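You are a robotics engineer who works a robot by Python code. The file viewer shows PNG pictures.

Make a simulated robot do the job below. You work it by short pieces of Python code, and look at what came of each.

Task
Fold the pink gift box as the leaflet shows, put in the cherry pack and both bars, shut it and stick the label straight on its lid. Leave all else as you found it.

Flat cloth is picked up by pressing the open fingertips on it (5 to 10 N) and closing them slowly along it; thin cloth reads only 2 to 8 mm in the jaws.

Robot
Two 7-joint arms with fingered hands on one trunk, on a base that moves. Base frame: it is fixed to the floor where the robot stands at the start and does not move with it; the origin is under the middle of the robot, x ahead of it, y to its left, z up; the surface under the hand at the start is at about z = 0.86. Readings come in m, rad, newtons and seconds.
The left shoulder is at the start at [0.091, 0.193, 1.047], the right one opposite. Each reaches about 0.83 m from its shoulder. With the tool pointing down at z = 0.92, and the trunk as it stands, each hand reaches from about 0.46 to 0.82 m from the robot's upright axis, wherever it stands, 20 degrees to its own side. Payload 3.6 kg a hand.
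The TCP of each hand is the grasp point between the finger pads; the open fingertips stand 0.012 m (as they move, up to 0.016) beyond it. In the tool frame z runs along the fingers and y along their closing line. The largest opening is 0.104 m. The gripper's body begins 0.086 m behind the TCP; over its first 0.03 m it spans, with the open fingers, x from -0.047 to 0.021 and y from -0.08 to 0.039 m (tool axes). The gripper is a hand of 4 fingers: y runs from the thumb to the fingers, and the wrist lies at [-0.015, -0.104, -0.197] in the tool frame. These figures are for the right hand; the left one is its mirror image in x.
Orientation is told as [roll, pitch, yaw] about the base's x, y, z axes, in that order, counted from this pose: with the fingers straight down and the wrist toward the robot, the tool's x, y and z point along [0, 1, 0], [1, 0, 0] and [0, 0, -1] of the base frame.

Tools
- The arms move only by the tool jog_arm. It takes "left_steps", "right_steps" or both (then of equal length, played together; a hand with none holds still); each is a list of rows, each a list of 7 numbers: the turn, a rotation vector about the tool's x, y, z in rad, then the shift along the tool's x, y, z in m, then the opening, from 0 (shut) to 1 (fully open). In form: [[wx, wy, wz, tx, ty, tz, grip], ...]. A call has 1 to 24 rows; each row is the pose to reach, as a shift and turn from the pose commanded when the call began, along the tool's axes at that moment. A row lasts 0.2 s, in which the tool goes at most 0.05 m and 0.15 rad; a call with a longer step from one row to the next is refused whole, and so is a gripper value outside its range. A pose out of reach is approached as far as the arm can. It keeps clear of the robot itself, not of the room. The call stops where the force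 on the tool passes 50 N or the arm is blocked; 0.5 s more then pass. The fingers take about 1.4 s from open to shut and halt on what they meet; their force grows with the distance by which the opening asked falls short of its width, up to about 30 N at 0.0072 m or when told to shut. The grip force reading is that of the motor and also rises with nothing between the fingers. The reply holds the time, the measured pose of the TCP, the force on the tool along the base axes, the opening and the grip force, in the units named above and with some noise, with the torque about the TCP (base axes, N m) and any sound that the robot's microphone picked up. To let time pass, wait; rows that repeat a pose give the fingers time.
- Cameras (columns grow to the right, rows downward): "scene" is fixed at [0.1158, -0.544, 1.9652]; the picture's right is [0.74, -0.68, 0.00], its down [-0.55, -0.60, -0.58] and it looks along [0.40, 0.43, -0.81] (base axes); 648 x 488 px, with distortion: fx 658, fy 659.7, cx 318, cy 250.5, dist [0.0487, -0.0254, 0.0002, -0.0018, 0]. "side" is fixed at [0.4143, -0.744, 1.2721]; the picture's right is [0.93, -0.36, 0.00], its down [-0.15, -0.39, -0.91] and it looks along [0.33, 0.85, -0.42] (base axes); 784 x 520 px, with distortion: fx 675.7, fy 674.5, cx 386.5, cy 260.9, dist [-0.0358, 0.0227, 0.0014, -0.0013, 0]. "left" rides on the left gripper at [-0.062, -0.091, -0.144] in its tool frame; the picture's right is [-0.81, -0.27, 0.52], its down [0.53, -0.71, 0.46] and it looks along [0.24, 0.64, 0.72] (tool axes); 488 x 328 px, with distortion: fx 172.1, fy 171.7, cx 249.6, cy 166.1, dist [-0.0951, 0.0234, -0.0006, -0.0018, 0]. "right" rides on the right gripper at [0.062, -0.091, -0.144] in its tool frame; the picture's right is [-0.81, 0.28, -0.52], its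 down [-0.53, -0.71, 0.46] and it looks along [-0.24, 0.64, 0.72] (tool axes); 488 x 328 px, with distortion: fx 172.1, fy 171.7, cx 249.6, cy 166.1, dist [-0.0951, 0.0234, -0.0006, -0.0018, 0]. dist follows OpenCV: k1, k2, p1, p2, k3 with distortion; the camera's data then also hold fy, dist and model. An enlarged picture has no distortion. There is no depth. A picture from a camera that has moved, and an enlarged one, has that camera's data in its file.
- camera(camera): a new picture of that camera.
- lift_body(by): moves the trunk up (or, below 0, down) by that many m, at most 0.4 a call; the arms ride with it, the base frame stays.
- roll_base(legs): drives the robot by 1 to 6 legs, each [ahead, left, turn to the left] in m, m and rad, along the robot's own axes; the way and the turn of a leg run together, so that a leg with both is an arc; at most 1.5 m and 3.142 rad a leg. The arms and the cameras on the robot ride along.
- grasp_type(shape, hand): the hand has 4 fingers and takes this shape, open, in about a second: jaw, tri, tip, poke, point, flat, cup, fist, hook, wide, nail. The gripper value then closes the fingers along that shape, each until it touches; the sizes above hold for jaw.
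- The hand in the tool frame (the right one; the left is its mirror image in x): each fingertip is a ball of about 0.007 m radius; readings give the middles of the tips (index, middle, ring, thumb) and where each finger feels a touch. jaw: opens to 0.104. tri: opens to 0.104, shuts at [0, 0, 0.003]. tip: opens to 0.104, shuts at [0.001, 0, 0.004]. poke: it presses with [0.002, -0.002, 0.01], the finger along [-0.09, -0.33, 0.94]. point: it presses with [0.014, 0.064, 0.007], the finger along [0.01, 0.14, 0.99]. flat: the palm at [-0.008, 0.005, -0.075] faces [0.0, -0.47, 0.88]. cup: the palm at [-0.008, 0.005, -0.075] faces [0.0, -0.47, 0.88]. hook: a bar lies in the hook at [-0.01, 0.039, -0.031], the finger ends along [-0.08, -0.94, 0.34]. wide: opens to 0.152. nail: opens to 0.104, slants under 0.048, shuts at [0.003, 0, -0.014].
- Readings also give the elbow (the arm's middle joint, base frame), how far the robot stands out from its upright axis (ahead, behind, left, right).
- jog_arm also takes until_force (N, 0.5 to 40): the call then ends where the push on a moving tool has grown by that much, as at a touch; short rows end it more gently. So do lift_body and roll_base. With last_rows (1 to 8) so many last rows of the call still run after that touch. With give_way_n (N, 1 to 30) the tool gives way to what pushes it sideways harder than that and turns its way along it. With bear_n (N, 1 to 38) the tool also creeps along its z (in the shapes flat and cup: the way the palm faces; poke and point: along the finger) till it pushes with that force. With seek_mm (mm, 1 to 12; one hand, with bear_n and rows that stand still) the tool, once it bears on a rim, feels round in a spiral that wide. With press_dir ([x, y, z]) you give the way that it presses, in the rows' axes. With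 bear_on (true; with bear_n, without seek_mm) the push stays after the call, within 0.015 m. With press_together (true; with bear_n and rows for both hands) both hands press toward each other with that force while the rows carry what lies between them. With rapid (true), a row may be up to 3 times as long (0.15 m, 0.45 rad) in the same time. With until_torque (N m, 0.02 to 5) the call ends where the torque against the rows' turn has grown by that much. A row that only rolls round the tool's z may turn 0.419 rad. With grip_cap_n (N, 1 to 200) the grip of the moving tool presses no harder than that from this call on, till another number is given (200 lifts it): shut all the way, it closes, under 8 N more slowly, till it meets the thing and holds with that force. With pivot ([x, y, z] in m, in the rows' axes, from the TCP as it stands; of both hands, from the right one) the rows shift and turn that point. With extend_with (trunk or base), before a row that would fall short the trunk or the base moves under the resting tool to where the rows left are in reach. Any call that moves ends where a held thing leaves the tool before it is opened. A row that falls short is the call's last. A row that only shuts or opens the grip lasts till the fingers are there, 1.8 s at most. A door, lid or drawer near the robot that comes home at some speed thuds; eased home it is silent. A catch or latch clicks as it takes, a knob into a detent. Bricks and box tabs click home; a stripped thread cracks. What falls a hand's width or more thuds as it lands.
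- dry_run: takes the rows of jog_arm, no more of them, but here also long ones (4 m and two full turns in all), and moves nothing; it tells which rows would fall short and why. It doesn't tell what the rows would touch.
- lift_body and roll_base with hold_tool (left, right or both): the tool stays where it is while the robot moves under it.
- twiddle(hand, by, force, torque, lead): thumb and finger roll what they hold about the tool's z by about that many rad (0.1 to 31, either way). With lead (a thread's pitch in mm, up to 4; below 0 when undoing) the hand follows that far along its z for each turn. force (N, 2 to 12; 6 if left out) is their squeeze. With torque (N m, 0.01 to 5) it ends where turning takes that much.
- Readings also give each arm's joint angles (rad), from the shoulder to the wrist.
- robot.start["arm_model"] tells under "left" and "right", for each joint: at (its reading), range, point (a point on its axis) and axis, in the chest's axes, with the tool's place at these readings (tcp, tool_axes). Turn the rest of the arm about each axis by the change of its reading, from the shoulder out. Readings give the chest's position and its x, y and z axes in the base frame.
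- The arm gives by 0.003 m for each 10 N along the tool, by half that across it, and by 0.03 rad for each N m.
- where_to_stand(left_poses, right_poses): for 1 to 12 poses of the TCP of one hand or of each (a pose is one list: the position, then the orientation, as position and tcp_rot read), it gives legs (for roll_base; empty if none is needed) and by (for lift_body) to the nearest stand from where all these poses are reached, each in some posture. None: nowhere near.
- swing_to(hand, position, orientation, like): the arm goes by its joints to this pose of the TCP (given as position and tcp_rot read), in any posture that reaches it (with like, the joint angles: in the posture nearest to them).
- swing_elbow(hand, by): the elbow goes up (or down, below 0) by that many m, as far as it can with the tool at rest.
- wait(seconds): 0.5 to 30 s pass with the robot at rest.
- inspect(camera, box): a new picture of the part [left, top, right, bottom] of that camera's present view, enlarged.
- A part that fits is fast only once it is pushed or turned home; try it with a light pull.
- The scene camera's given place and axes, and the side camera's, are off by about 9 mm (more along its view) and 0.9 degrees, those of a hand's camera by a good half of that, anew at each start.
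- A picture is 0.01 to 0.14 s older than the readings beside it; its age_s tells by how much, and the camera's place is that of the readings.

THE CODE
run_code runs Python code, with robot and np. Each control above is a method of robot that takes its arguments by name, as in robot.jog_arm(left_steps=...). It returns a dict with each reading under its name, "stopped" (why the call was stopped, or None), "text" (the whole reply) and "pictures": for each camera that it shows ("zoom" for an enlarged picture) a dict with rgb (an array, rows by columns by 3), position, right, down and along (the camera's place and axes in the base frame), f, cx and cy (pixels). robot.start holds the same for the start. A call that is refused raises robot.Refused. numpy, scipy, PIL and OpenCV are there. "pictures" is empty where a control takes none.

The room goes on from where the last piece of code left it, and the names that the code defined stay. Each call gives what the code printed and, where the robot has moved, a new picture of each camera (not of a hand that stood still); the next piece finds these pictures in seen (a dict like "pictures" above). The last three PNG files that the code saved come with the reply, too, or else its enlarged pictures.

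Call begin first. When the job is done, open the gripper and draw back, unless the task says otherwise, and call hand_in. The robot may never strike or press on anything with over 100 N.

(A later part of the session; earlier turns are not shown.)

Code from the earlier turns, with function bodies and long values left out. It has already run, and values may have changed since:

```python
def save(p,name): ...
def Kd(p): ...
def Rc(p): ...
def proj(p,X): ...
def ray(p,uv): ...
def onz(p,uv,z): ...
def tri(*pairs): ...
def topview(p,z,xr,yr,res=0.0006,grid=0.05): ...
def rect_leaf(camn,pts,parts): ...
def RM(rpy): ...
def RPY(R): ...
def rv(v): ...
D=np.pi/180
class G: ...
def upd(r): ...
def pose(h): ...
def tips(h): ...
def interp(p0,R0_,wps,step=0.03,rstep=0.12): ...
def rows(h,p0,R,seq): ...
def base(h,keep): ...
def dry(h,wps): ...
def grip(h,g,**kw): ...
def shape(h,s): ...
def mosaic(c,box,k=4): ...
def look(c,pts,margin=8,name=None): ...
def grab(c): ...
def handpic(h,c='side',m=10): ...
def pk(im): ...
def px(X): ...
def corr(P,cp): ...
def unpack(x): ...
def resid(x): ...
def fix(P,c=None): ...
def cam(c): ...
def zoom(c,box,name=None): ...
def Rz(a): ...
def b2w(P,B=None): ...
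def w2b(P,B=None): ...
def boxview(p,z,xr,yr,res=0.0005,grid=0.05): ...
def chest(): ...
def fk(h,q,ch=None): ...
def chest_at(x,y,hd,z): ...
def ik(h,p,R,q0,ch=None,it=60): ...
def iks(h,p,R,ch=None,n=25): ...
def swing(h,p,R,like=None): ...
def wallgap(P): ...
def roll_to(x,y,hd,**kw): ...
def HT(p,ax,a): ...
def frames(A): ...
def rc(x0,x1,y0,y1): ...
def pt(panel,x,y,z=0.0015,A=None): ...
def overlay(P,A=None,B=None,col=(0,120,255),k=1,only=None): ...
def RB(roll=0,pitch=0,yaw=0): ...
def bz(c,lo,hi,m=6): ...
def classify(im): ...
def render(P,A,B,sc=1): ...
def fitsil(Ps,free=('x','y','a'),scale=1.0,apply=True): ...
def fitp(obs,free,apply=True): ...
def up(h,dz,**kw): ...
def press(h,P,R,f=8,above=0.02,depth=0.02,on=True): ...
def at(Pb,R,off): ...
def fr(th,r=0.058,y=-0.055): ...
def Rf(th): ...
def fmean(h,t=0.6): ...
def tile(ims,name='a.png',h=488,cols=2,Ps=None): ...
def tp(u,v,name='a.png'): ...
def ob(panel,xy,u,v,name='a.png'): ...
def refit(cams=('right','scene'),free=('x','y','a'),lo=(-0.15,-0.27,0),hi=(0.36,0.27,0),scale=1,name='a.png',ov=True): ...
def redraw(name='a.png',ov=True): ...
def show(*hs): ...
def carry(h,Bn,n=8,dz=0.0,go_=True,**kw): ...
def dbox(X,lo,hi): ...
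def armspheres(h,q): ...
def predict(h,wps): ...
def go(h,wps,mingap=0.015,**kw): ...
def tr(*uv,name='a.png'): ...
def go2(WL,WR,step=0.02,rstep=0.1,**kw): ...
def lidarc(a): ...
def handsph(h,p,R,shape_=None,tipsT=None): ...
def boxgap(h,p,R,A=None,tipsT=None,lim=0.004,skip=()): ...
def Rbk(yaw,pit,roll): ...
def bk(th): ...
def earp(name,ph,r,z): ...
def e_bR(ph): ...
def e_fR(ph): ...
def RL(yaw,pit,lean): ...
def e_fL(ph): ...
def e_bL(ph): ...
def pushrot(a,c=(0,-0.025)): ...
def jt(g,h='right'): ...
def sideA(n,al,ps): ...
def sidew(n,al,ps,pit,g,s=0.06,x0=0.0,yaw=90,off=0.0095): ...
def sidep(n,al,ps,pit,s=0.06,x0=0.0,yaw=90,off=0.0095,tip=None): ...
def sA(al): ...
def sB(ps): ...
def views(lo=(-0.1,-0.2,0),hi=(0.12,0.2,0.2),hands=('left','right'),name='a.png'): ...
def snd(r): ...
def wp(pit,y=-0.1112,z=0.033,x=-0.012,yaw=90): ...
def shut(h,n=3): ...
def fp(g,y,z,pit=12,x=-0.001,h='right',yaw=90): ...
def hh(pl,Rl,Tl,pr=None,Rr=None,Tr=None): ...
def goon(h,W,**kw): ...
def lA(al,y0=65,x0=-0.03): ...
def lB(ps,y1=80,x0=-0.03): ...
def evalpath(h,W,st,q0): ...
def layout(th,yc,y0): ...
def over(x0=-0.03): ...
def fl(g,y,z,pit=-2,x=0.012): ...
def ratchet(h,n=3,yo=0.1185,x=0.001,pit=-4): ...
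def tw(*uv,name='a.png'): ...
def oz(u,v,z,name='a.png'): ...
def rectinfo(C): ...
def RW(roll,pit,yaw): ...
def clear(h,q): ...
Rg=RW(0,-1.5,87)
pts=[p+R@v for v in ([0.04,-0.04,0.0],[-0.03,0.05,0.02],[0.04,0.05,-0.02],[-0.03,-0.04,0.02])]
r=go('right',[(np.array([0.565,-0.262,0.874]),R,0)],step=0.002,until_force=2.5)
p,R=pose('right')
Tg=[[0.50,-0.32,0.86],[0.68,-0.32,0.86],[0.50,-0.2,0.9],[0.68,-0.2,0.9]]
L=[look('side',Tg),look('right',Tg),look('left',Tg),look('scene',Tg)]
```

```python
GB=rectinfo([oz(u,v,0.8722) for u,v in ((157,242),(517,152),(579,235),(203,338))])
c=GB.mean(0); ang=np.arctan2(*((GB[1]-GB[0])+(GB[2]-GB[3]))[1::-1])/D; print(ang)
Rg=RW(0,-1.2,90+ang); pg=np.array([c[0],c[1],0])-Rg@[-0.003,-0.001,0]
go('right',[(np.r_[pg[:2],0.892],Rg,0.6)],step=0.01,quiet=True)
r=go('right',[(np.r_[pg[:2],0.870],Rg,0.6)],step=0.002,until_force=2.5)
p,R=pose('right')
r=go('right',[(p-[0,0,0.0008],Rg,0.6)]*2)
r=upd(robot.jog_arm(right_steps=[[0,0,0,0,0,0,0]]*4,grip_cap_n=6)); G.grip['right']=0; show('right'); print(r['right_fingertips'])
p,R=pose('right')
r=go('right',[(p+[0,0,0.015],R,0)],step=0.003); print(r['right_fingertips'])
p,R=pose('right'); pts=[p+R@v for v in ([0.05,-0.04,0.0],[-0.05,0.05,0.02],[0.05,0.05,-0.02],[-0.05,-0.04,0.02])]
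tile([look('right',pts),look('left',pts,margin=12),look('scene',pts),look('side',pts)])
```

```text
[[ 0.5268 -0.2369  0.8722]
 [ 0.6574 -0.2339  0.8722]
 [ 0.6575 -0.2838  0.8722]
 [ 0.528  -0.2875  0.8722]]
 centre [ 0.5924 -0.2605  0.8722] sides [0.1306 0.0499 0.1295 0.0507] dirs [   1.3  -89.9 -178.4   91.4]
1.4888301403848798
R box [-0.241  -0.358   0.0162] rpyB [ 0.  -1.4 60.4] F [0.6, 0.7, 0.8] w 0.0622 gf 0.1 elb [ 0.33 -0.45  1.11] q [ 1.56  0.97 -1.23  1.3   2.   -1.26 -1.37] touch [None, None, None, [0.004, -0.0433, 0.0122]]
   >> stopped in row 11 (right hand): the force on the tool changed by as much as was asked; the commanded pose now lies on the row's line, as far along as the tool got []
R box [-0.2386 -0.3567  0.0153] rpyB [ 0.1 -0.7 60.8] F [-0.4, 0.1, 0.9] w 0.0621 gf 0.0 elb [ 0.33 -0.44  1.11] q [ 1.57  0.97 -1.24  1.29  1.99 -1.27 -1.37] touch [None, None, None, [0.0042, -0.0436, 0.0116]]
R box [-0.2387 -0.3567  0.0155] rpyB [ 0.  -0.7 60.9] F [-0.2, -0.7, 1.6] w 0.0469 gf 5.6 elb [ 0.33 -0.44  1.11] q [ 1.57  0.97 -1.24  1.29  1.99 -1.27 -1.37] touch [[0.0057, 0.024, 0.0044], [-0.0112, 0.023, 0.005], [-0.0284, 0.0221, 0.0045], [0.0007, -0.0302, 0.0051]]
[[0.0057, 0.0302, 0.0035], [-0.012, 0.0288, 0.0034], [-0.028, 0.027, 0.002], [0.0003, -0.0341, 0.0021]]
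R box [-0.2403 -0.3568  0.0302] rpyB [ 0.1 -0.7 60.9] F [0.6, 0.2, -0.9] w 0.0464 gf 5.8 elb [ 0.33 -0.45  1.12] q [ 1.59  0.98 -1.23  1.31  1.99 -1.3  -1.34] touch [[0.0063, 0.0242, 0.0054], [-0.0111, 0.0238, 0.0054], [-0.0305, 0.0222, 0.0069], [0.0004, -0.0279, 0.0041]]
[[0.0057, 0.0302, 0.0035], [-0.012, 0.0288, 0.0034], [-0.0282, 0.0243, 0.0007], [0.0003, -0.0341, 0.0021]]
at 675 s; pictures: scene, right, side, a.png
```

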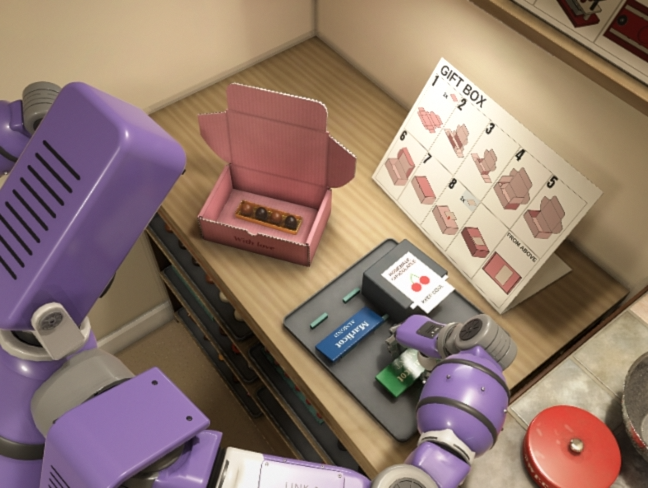

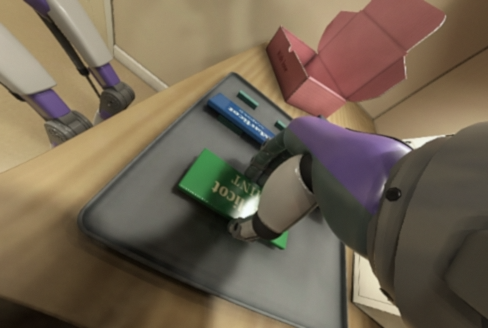

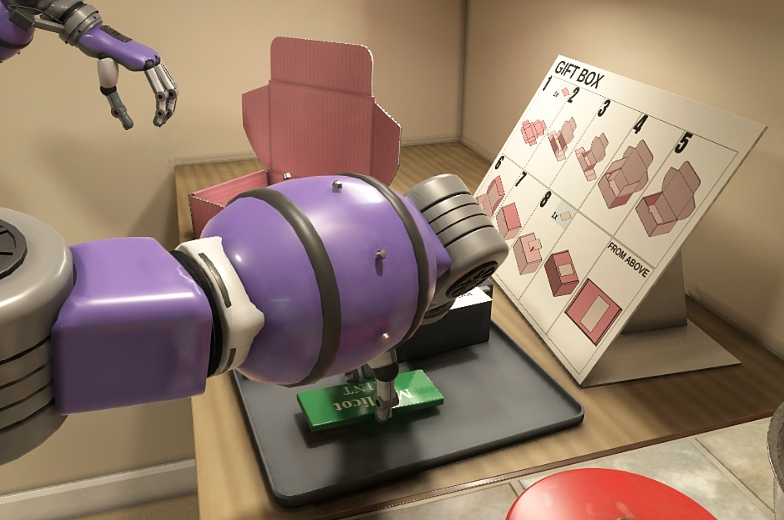

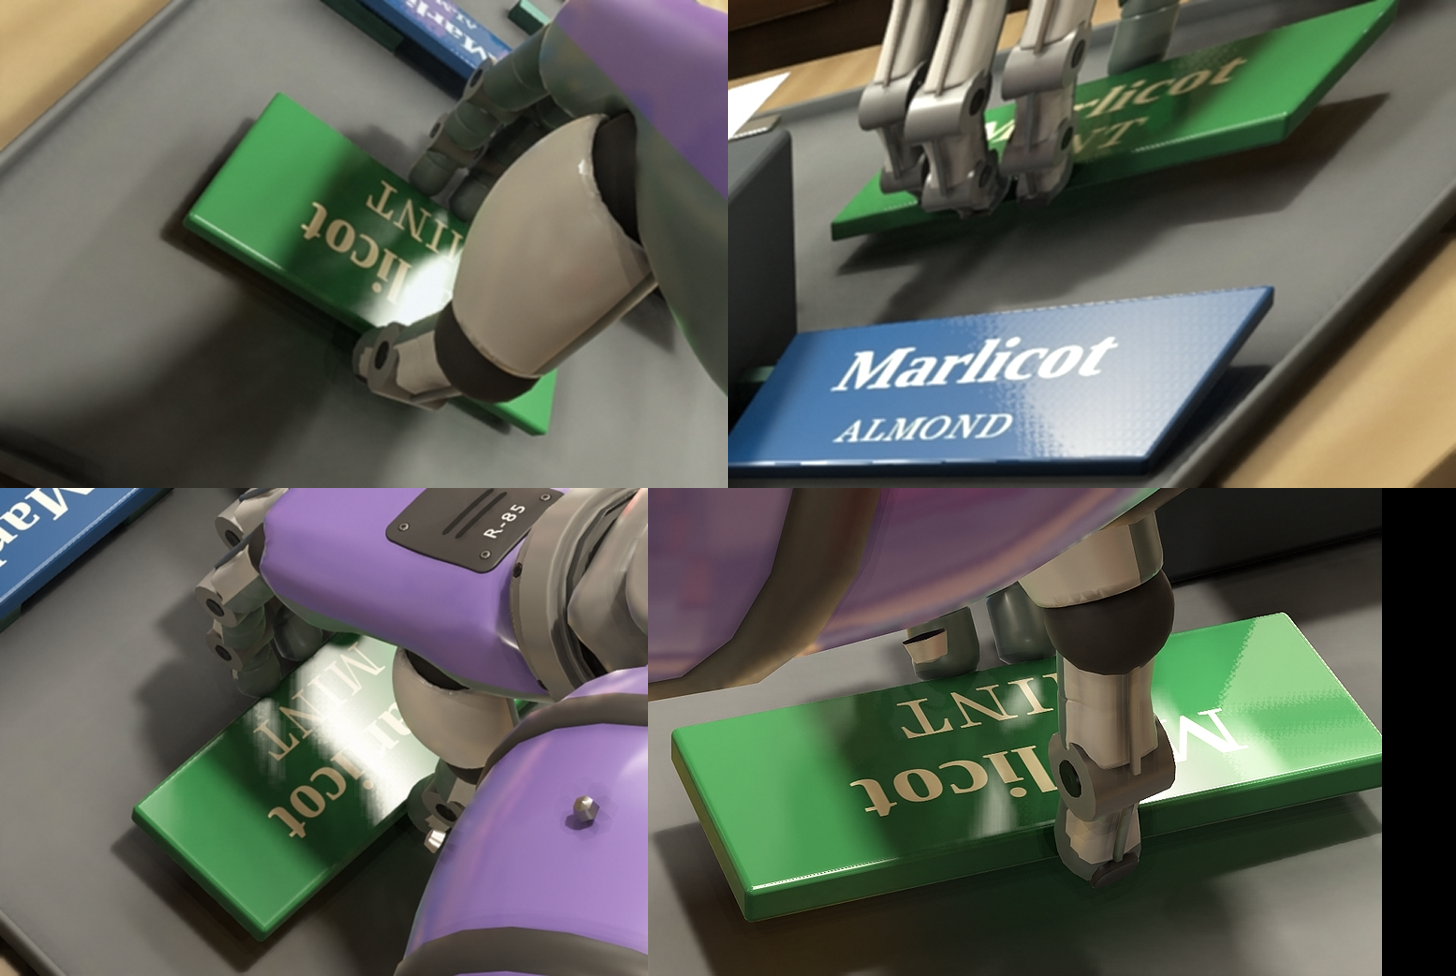

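```python
r=upd(robot.wait(seconds=1.5)); show('right')
p,R=pose('right')
go('right',[(np.array([0.565,-0.265,0.91]),R,0),(np.array([0.545,-0.26,0.975]),RW(0,-0.7,85),0)],step=0.012)
Rb=RB(0,-0.7,-2); Pp=np.array([0.008,0.004,0.0465])
go('right',[(np.array([0.54,-0.12,0.98]),RW(0,-0.7,55),0),(np.array([0.575,0.05,0.98]),RW(0,-0.7,33),0),(b2w(Pp+[-0.004,0,0.07]),Rb,0)],step=0.018,rstep=0.08)
go('right',[(b2w(Pp+[0,0,0.012]),Rb,0)],step=0.008,until_force=4)
L=views(lo=(-0.1,-0.15,0),hi=(0.1,0.15,0.1),hands=())
L+=[bz('left',(-0.08,-0.11,0),(0.08,0.11,0.08)),bz('right',(-0.05,-0.08,0),(0.06,0.09,0.06))]; tile(L)
```

```text
R box [-0.2401 -0.3568  0.0301] rpyB [ 0.1 -0.8 60.9] F [0.1, -0.5, -0.5] w 0.0464 gf 7.0 elb [ 0.33 -0.45  1.12] q [ 1.59  0.98 -1.23  1.31  1.99 -1.3  -1.34] touch [[0.0063, 0.0241, 0.0048], [-0.0108, 0.0242, 0.0072], [-0.0305, 0.023, 0.0073], [0.0004, -0.0282, 0.0038]]
R box [-0.2784 -0.3318  0.1152] rpyB [-0.2 -0.7 54.5] F [0.4, 0.1, -1.3] w 0.0464 gf 6.3 elb [ 0.28 -0.49  1.15] q [ 1.64  1.19 -1.14  1.68  1.99 -1.28 -1.02] touch [[0.0056, 0.0237, 0.0047], [-0.0109, 0.0233, 0.0058], [-0.0314, 0.0232, 0.0069], [0.0004, -0.0278, 0.0042]]
R box [-0.0685 -0.0655  0.1181] rpyB [ 0.2 -0.5  1.2] F [0.1, 0.2, 0.5] w 0.0254 gf 0.0 elb [ 0.44 -0.27  1.14] q [ 1.82  0.33 -1.37  1.71  0.89 -1.3   0.89] touch None
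   >> stopped in row 22 (right hand): the held thing left the tool; the commanded pose is now the measured one []
R box [0.009  0.005  0.0575] rpyB [-0.1 -0.7 -2.4] F [-0.4, 0.2, -0.3] w 0.0 gf 5.8 elb [ 0.43 -0.16  1.11] q [ 1.76 -0.03 -1.44  1.22  0.77 -1.16  0.9 ] touch None
at 691 s; pictures: scene, right, side, a.png
```

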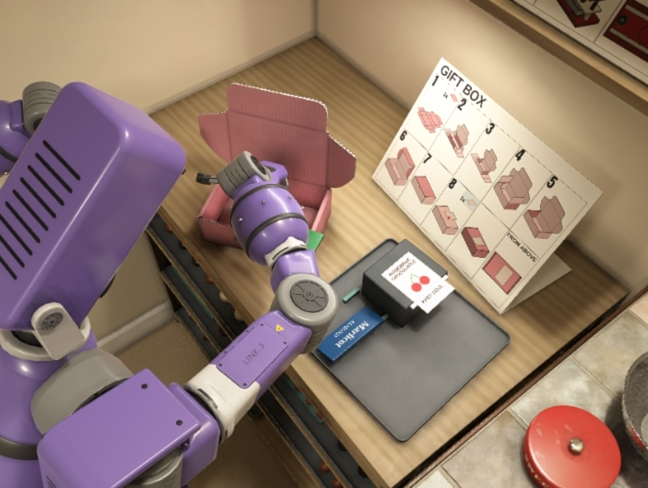

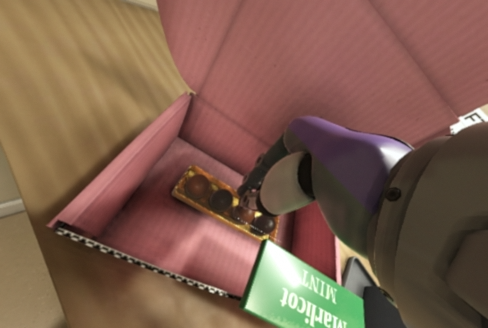

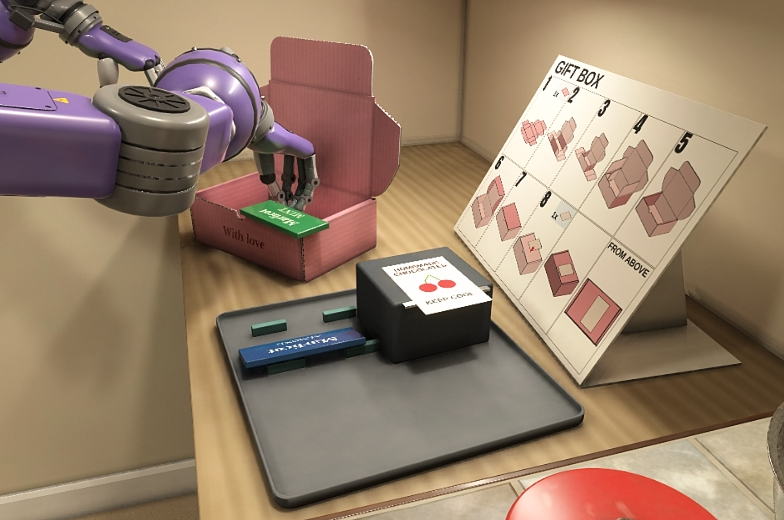

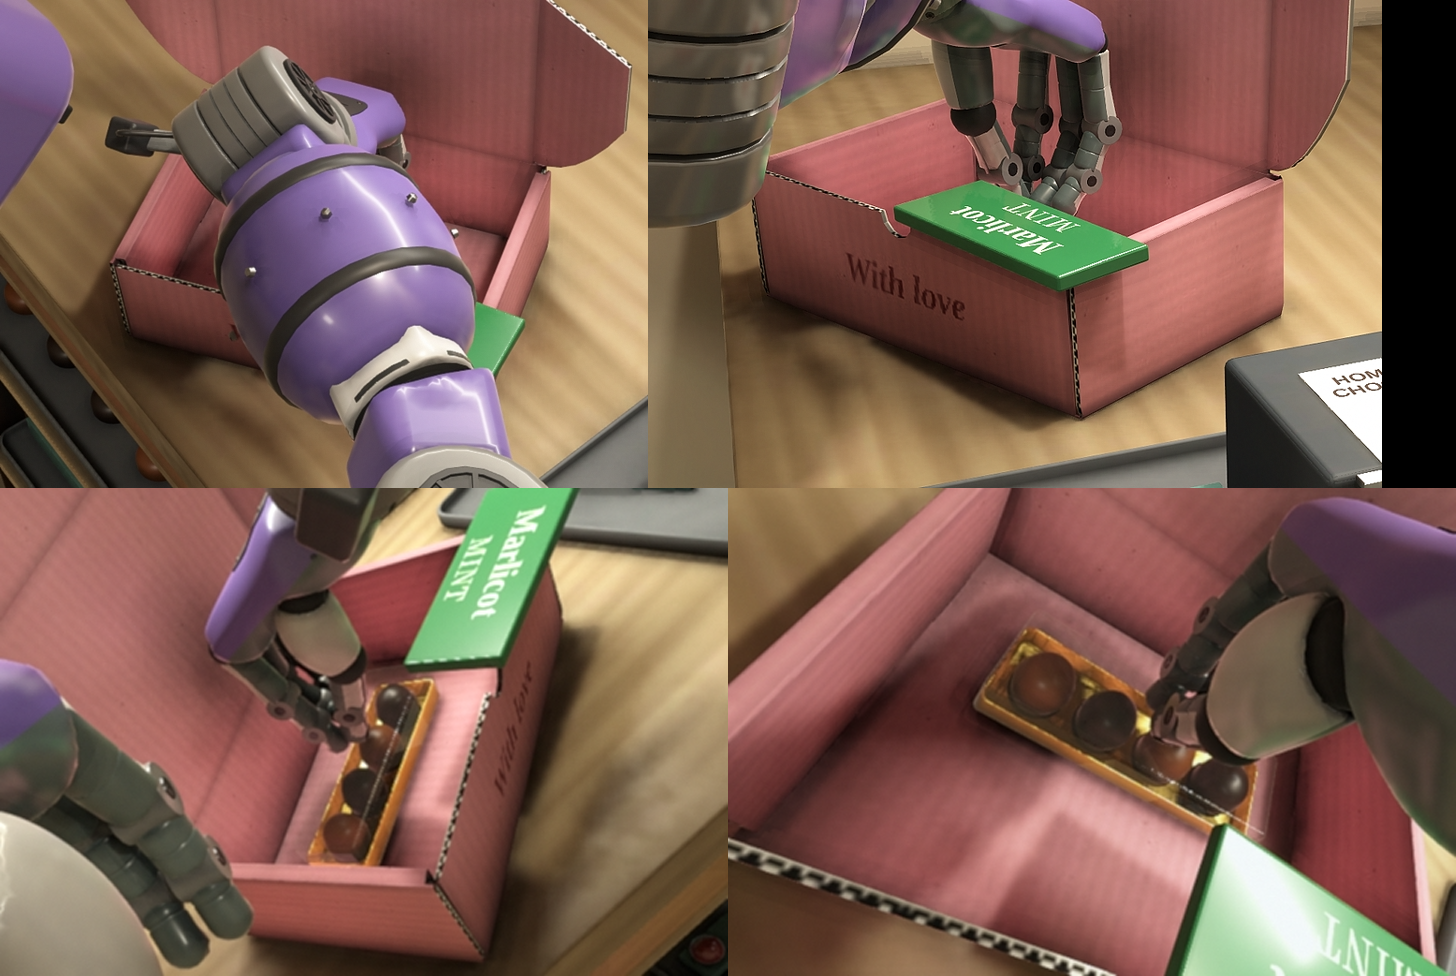

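```python
go('right',[(b2w([0.012,0.012,0.075]),RB(0,0,0),0.0),(b2w([0.008,0.012,0.135]),RB(0,0,0),0.0)],step=0.012,quiet=True)
go('right',[(b2w([-0.01,-0.03,0.145]),RB(0,0,0),0.7)],step=0.015,grip_cap_n=200)
lo,hi=(-0.1,-0.16,0.06),(-0.01,0.02,0.09)
L=[bz('side',lo,hi),bz('left',lo,hi),bz('right',lo,hi),bz('scene',lo,hi)]; tile(L,Ps=L)
```

```text
R box [-0.0134 -0.0295  0.144 ] rpyB [ 0.1  0.2 -0.2] F [0.2, -0.3, 0.4] w 0.0733 gf 0.0 elb [ 0.44 -0.2   1.18] q [ 1.96  0.12 -1.45  1.4   1.01 -1.23  0.88] touch None
at 696 s; pictures: scene, right, side, a.png
```

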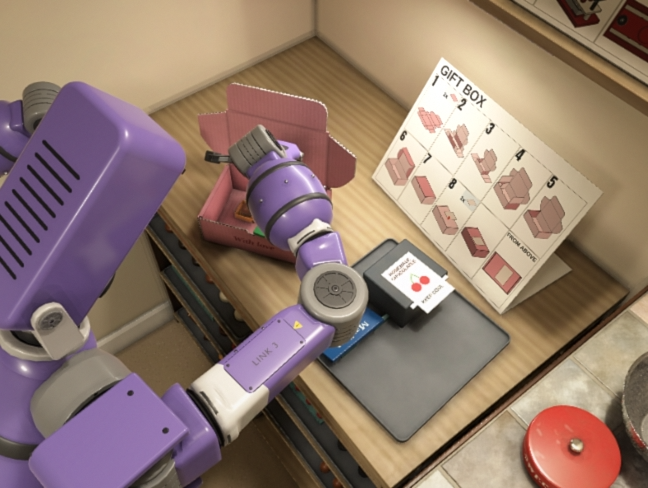

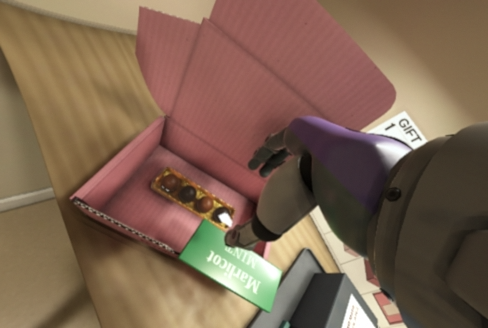

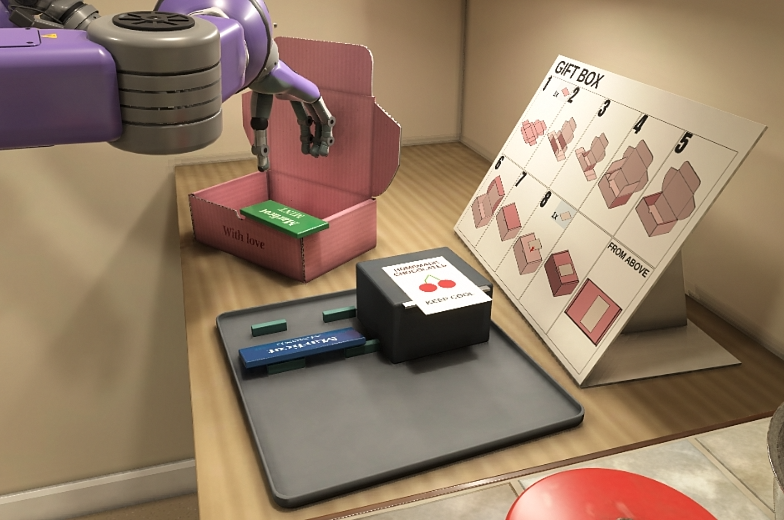

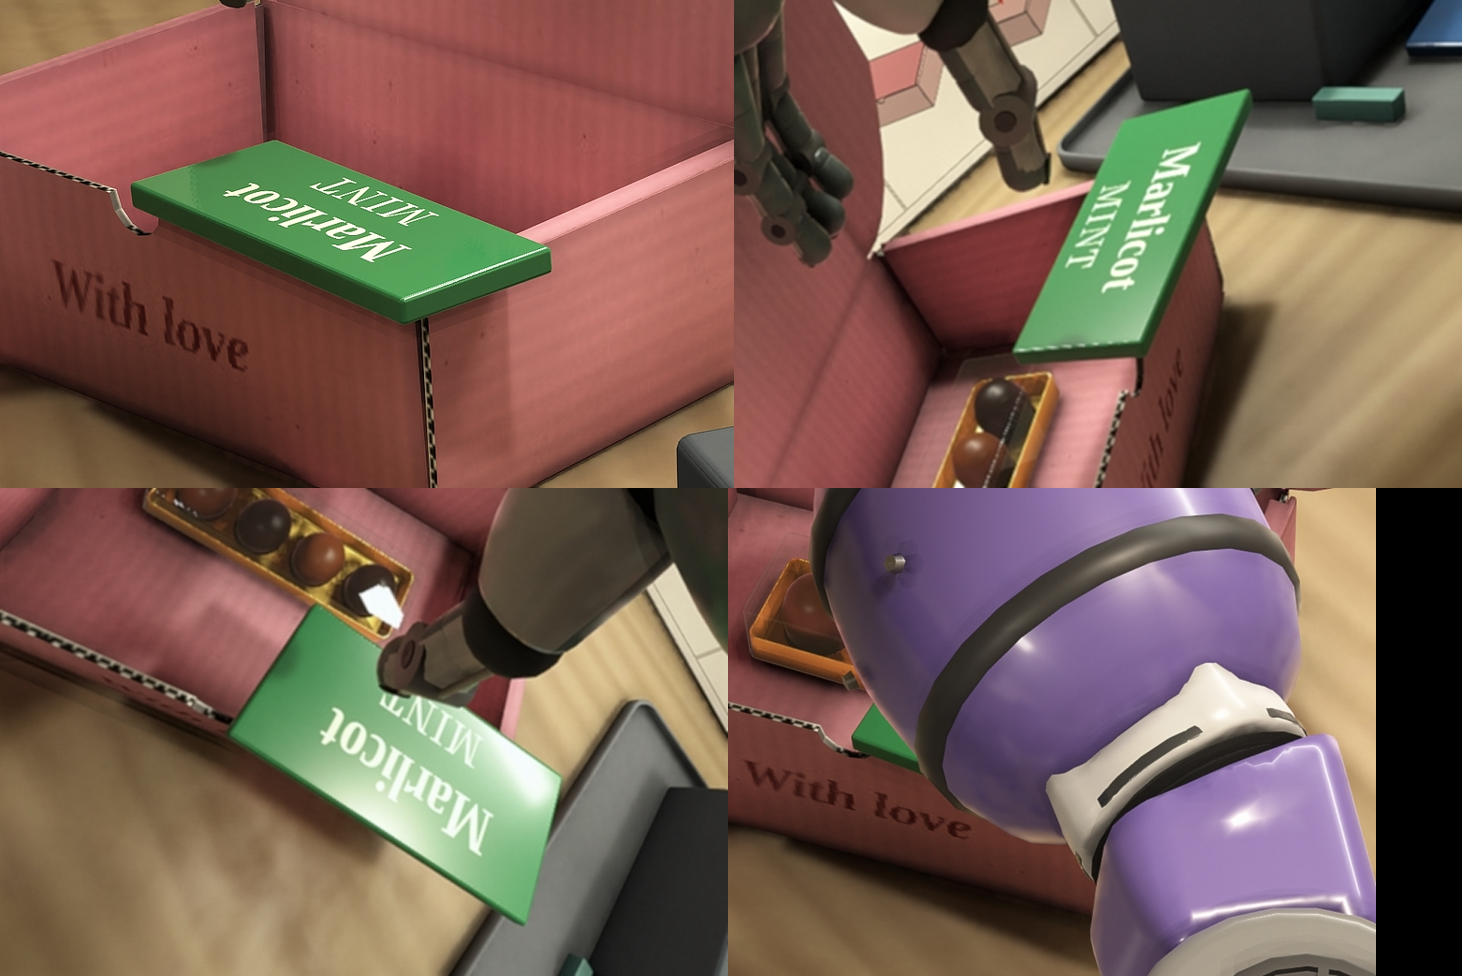

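```python
C=[w2b(tw(*u)) for u in (((131,185),(1146,345),(230,732)),((272,140),(1014,348),(316,604)),((551,248),(1121,120),(562,770)),((404,301),(1250,90),(527,922)))]
C=rectinfo(C); c=C.mean(0); ang=np.arctan2(*((C[0]-C[3])+(C[1]-C[2]))[1::-1])/D-90; print(ang)
Rg=RB(0,0,ang)
for dy in (0,0.006):
  p=b2w(c+[0,dy,-0.0045])-Rg@[-0.003,-0.002,0.0035]
  for g in (0.66,0.47): print(dy,g,np.round(w2b(p),4),boxgap('right',p,Rg,None,jt(g),lim=0.008))
```

```text
[[-0.0844 -0.0044  0.0817]
 [-0.0347 -0.0114  0.0838]
 [-0.0501 -0.1384  0.086 ]
 [-0.1015 -0.1324  0.0853]]
 centre [-0.0677 -0.0716  0.0842] sides [0.0502 0.128  0.0518 0.1292] dirs [ -8.1 -96.9 173.3  82.4]
-7.25536584653986
0 0.66 [-0.0653 -0.0689  0.0832] {('sR', 'tip2'): 8, ('tR', 'tip2'): 3, ('iR', 'tip2'): 3}
0 0.47 [-0.0653 -0.0689  0.0832] {('tR', 'tip2'): 4, ('iR', 'tip2'): 4}
0.006 0.66 [-0.0653 -0.0629  0.0832] {('tR', 'tip2'): 7, ('iR', 'tip2'): 7}
0.006 0.47 [-0.0653 -0.0629  0.0832] {}
at 696 s; pictures: none, as the robot has not moved
```

```python
go('right',[(b2w([-0.06,-0.06,0.14]),RB(0,0,ang),0.7)],step=0.015,quiet=True)
shape('right','tri'); r=upd(robot.wait(seconds=0.6)); print(r['right_fingertips'])
r=grip('right',0.68); r=upd(robot.wait(seconds=0.5)); print(r['right_fingertips'],r['right_grip_width']); TT=np.array(r['right_fingertips'])
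pg=b2w(c+[0,0.003,-0.0052])-Rg@[-0.002,-0.001,0.003]
print(np.round(w2b(pg),4),boxgap('right',pg,Rg,None,TT,lim=0.01))
```

```text
[[0.009, 0.0583, 0.0037], [-0.0085, 0.0597, 0.0035], [-0.0248, -0.0075, -0.0543], [-0.0002, -0.0589, 0.0009]]
[[0.0093, 0.0422, 0.004], [-0.009, 0.0419, 0.0037], [-0.0248, -0.0075, -0.0543], [-0.0005, -0.0424, 0.003]] 0.0732
[-0.0664 -0.0668  0.082 ] {}
at 701 s; pictures: scene, right, side
```

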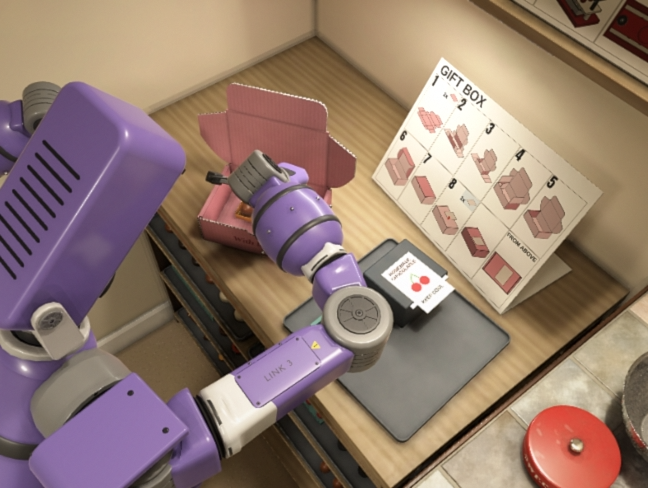

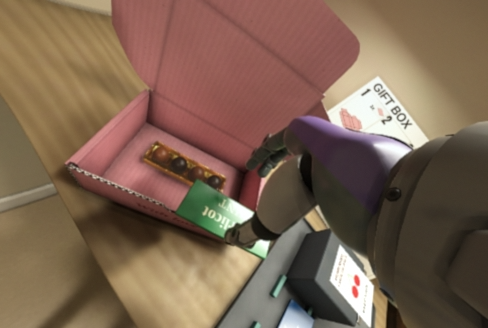

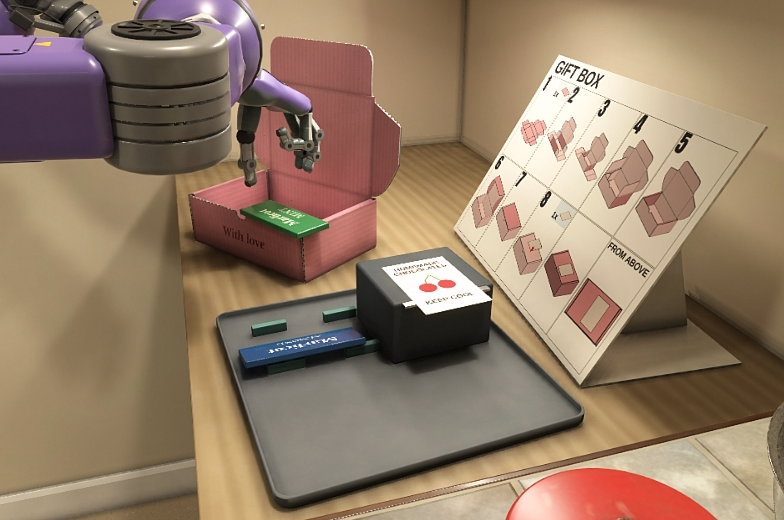

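```python
def gos(h,W,**kw):
    r=go(h,W,**kw)
    if r['stopped']: raise Exception('STOPPED '+r['stopped'])
    return r
pg=b2w(c+[0,0.001,-0.0052])-Rg@[0,0,0.003]
gos('right',[(pg+[0,0,0.025],Rg,0.68)],step=0.012,quiet=True)
gos('right',[(pg,Rg,0.68)]*2,step=0.004,until_force=3)
p,R=pose('right'); e=pg-p; print(e)
if np.linalg.norm(e)>0.0012: go('right',[(pg+e*0.5,Rg,0.68)]*2)
r=upd(robot.jog_arm(right_steps=[[0,0,0,0,0,0,0]]*4,grip_cap_n=8)); G.grip['right']=0; show('right'); print(r['right_fingertips'])
p,R=pose('right')
r=gos('right',[(p+[0,0,0.014],R,0)],step=0.004); print(r['right_fingertips'])
lo,hi=(-0.11,-0.16,0.06),(-0.01,0.02,0.11)
tile([bz('side',lo,hi),bz('left',lo,hi)])
```

```text
R box [-0.0676 -0.0702  0.0835] rpyB [ 0.2 -0.2 -7.5] F [-0.2, -0.7, -1.0] w 0.0732 gf 0.0 elb [ 0.44 -0.27  1.15] q [ 1.87  0.32 -1.54  1.7   0.84 -1.25  1.14] touch None
[ 0.0001 -0.0004 -0.0015]
R box [-0.0681 -0.0707  0.0803] rpyB [-0.1  0.2 -7.1] F [-0.3, -0.5, -0.2] w 0.0732 gf 0.1 elb [ 0.44 -0.27  1.14] q [ 1.87  0.32 -1.55  1.69  0.84 -1.25  1.13] touch None
R box [-0.0681 -0.0705  0.0802] rpyB [-0.1  0.2 -7.1] F [0.3, 0.1, 0.4] w 0.0456 gf 7.6 elb [ 0.44 -0.27  1.14] q [ 1.87  0.32 -1.55  1.69  0.84 -1.25  1.13] touch [[0.0091, 0.0219, 0.0041], [-0.0085, 0.0215, 0.0046], None, [-0.0003, -0.0305, 0.0032]]
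[[0.0088, 0.0266, 0.0033], [-0.0094, 0.0267, 0.0042], [-0.0255, -0.0066, -0.0598], [-0.0003, -0.0361, 0.0026]]
R box [-0.0669 -0.0722  0.0967] rpyB [-0.1  0.2 -7.1] F [-0.2, 0.0, -0.6] w 0.0451 gf 8.0 elb [ 0.44 -0.26  1.15] q [ 1.89  0.32 -1.53  1.7   0.87 -1.27  1.11] touch [[0.008, 0.022, 0.004], [-0.0084, 0.0211, 0.0036], None, [0.0001, -0.0296, 0.0034]]
[[0.0088, 0.0266, 0.0033], [-0.0094, 0.0267, 0.0042], [-0.0252, -0.0047, -0.065], [-0.0003, -0.0361, 0.0026]]
at 708 s; pictures: scene, right, side, a.png
```

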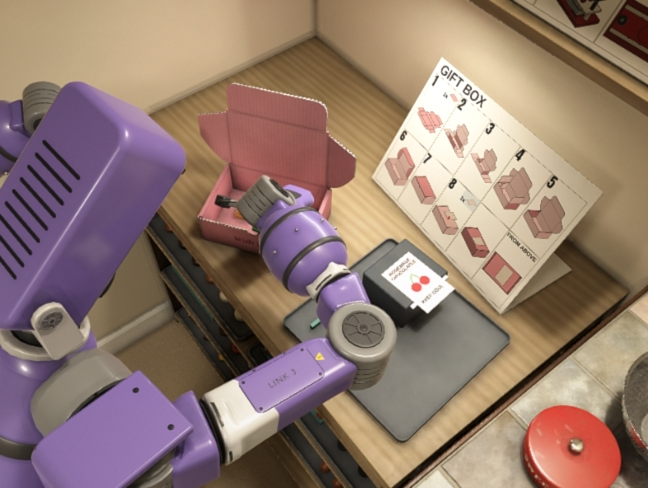

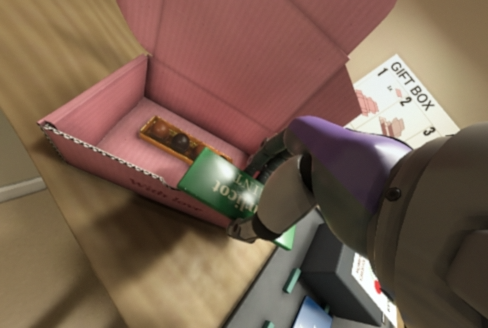

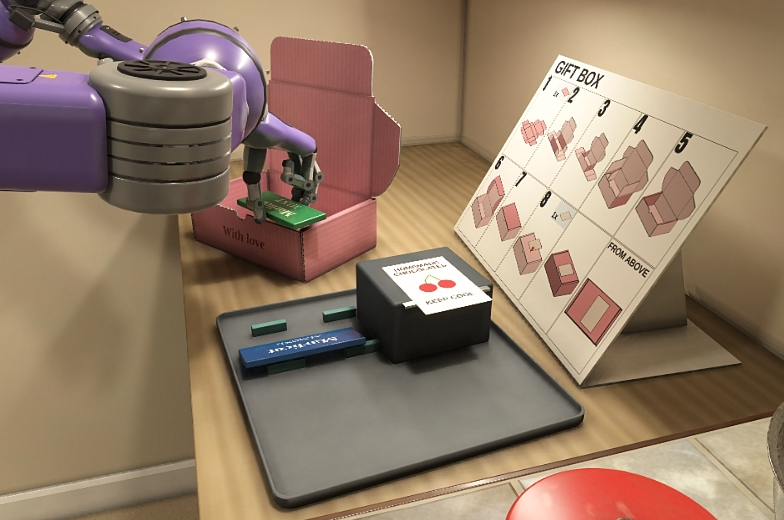

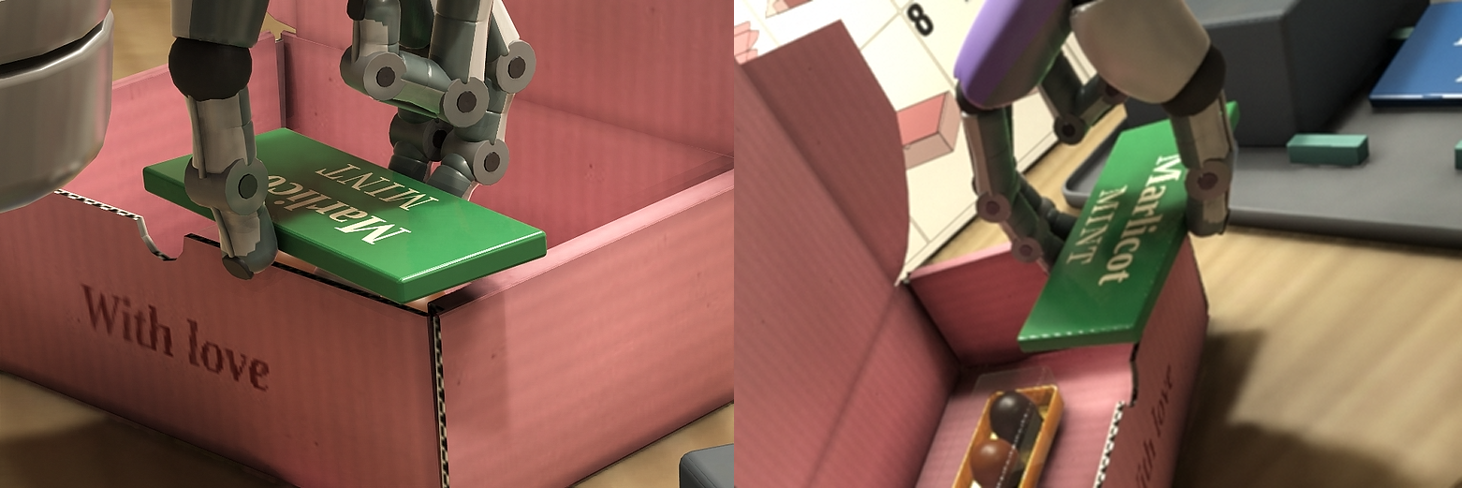

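```python
Rb=RB(0,0,-2.5)
gos('right',[(b2w([-0.04,-0.035,0.1]),RB(0,0,-5),0),(b2w([0.008,0.002,0.097]),Rb,0)],step=0.01)
L=[bz('side',(-0.09,-0.13,0),(0.09,0.13,0.1)),bz('left',(-0.08,-0.12,0),(0.08,0.12,0.1)),bz('right',(-0.08,-0.05,0),(0.08,0.12,0.1)),bz('scene',(-0.09,-0.13,0),(0.09,0.13,0.1))]; G.Ps=L; redraw()
```

```text
R box [0.0082 0.0027 0.0945] rpyB [-0.1 -0.4 -2.8] F [0.7, 0.4, 0.2] w 0.0452 gf 7.7 elb [ 0.44 -0.16  1.15] q [ 1.89 -0.01 -1.52  1.25  0.91 -1.17  0.95] touch [[0.0088, 0.0218, 0.0042], [-0.008, 0.0206, 0.004], None, [0.0006, -0.0307, 0.0025]]
at 711 s; pictures: scene, right, side, a.png
```

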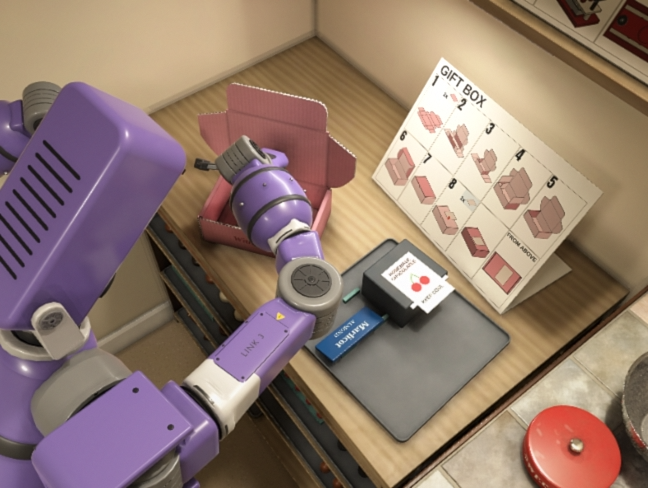

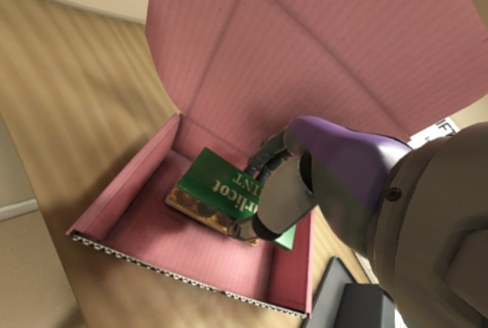

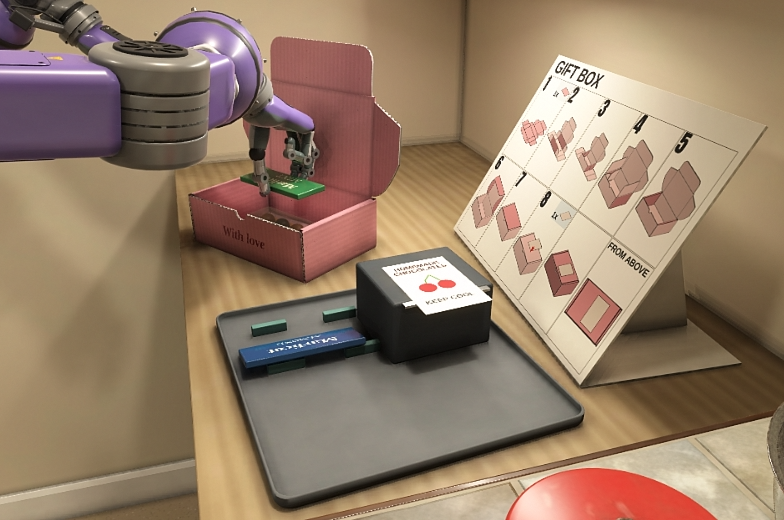

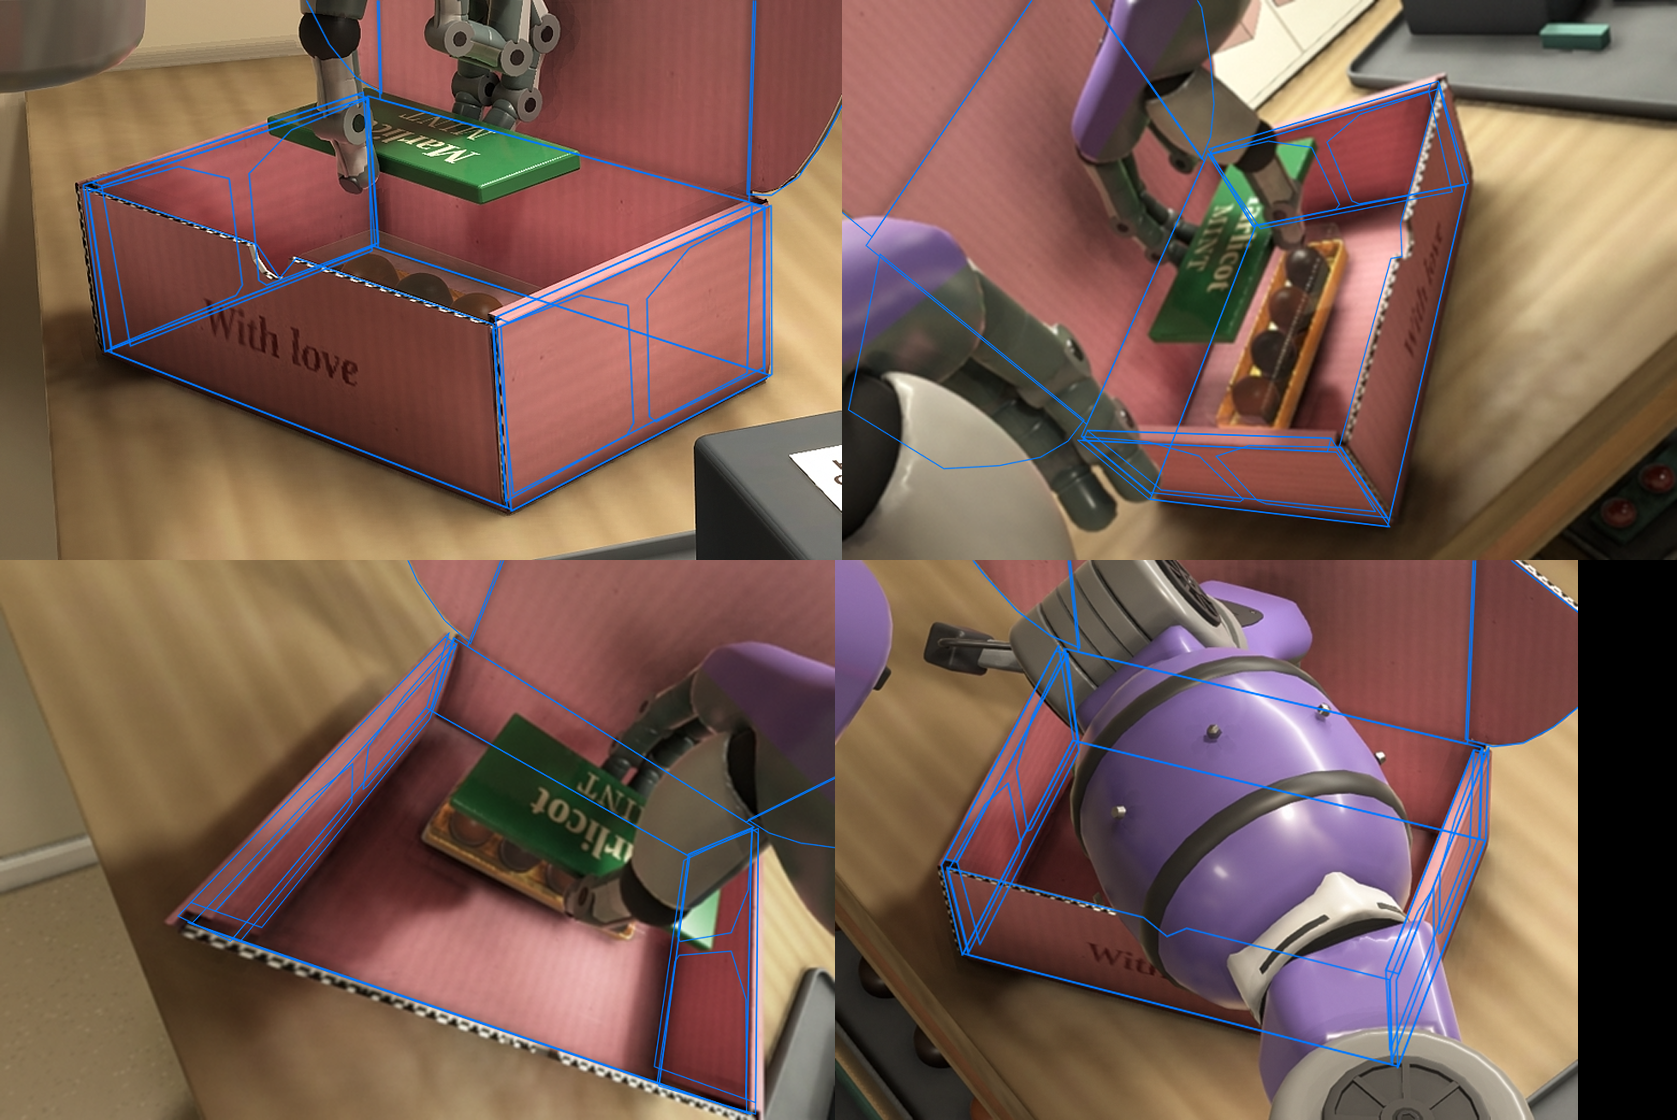

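```python
gos('right',[(b2w([0.0125,0.002,0.052]),Rb,0)],step=0.008,until_force=4)
r=go('right',[(b2w([0.0125,0.002,0.032]),Rb,0)],step=0.0015,until_force=2)
p,R=pose('right'); pb=w2b(p)
if pb[2]<0.046:
    go('right',[(b2w(pb+[-0.002,0,0]),R,0.5),(b2w(pb+[-0.004,0,0]),R,0.57),(b2w(pb+[-0.004,0,0]),R,0.57)])
    goon('right',[(b2w(pb+[-0.004,0,0.025]),R,0.57),(b2w(pb+[-0.012,0,0.09]),R,0.57)],step=0.008)
L=[bz('side',(-0.09,-0.13,0),(0.09,0.13,0.1)),bz('left',(-0.08,-0.12,0),(0.08,0.12,0.1)),bz('right',(-0.08,-0.05,0),(0.08,0.12,0.1))]; G.Ps=L; redraw(ov=False)
```

```text
R box [0.0131 0.0019 0.0517] rpyB [-0.2  0.1 -2.1] F [-0.2, 1.2, -0.6] w 0.0446 gf 7.5 elb [ 0.44 -0.15  1.13] q [ 1.83 -0.04 -1.56  1.18  0.88 -1.08  0.94] touch [[0.0095, 0.0227, 0.0043], [-0.0077, 0.0208, 0.004], None, [0.0021, -0.0304, 0.0027]]
R box [0.0126 0.0017 0.0372] rpyB [-0.1  0.1 -2.8] F [-0.4, 0.5, 0.2] w 0.0445 gf 8.1 elb [ 0.43 -0.15  1.13] q [ 1.8  -0.04 -1.57  1.16  0.85 -1.07  0.95] touch [[0.0099, 0.0221, 0.0043], [-0.0095, 0.0212, 0.0038], None, [-0.0003, -0.0303, 0.0033]]
   >> stopped in row 13 (right hand): the force on the tool changed by as much as was asked; the commanded pose now lies on the row's line, as far along as the tool got []
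R box [0.0067 0.0018 0.037 ] rpyB [-0.1  0.1 -2.8] F [0.4, 0.4, -0.2] w 0.0591 gf 0.2 elb [ 0.43 -0.16  1.12] q [ 1.8  -0.03 -1.57  1.2   0.84 -1.08  0.97] touch None
R box [0.0015 0.0003 0.1275] rpyB [-0.1  0.1 -2.8] F [-0.3, 0.3, -1.2] w 0.0598 gf 0.1 elb [ 0.44 -0.17  1.17] q [ 1.94  0.   -1.48  1.3   0.95 -1.23  0.94] touch None
at 720 s; pictures: scene, right, side, a.png
```

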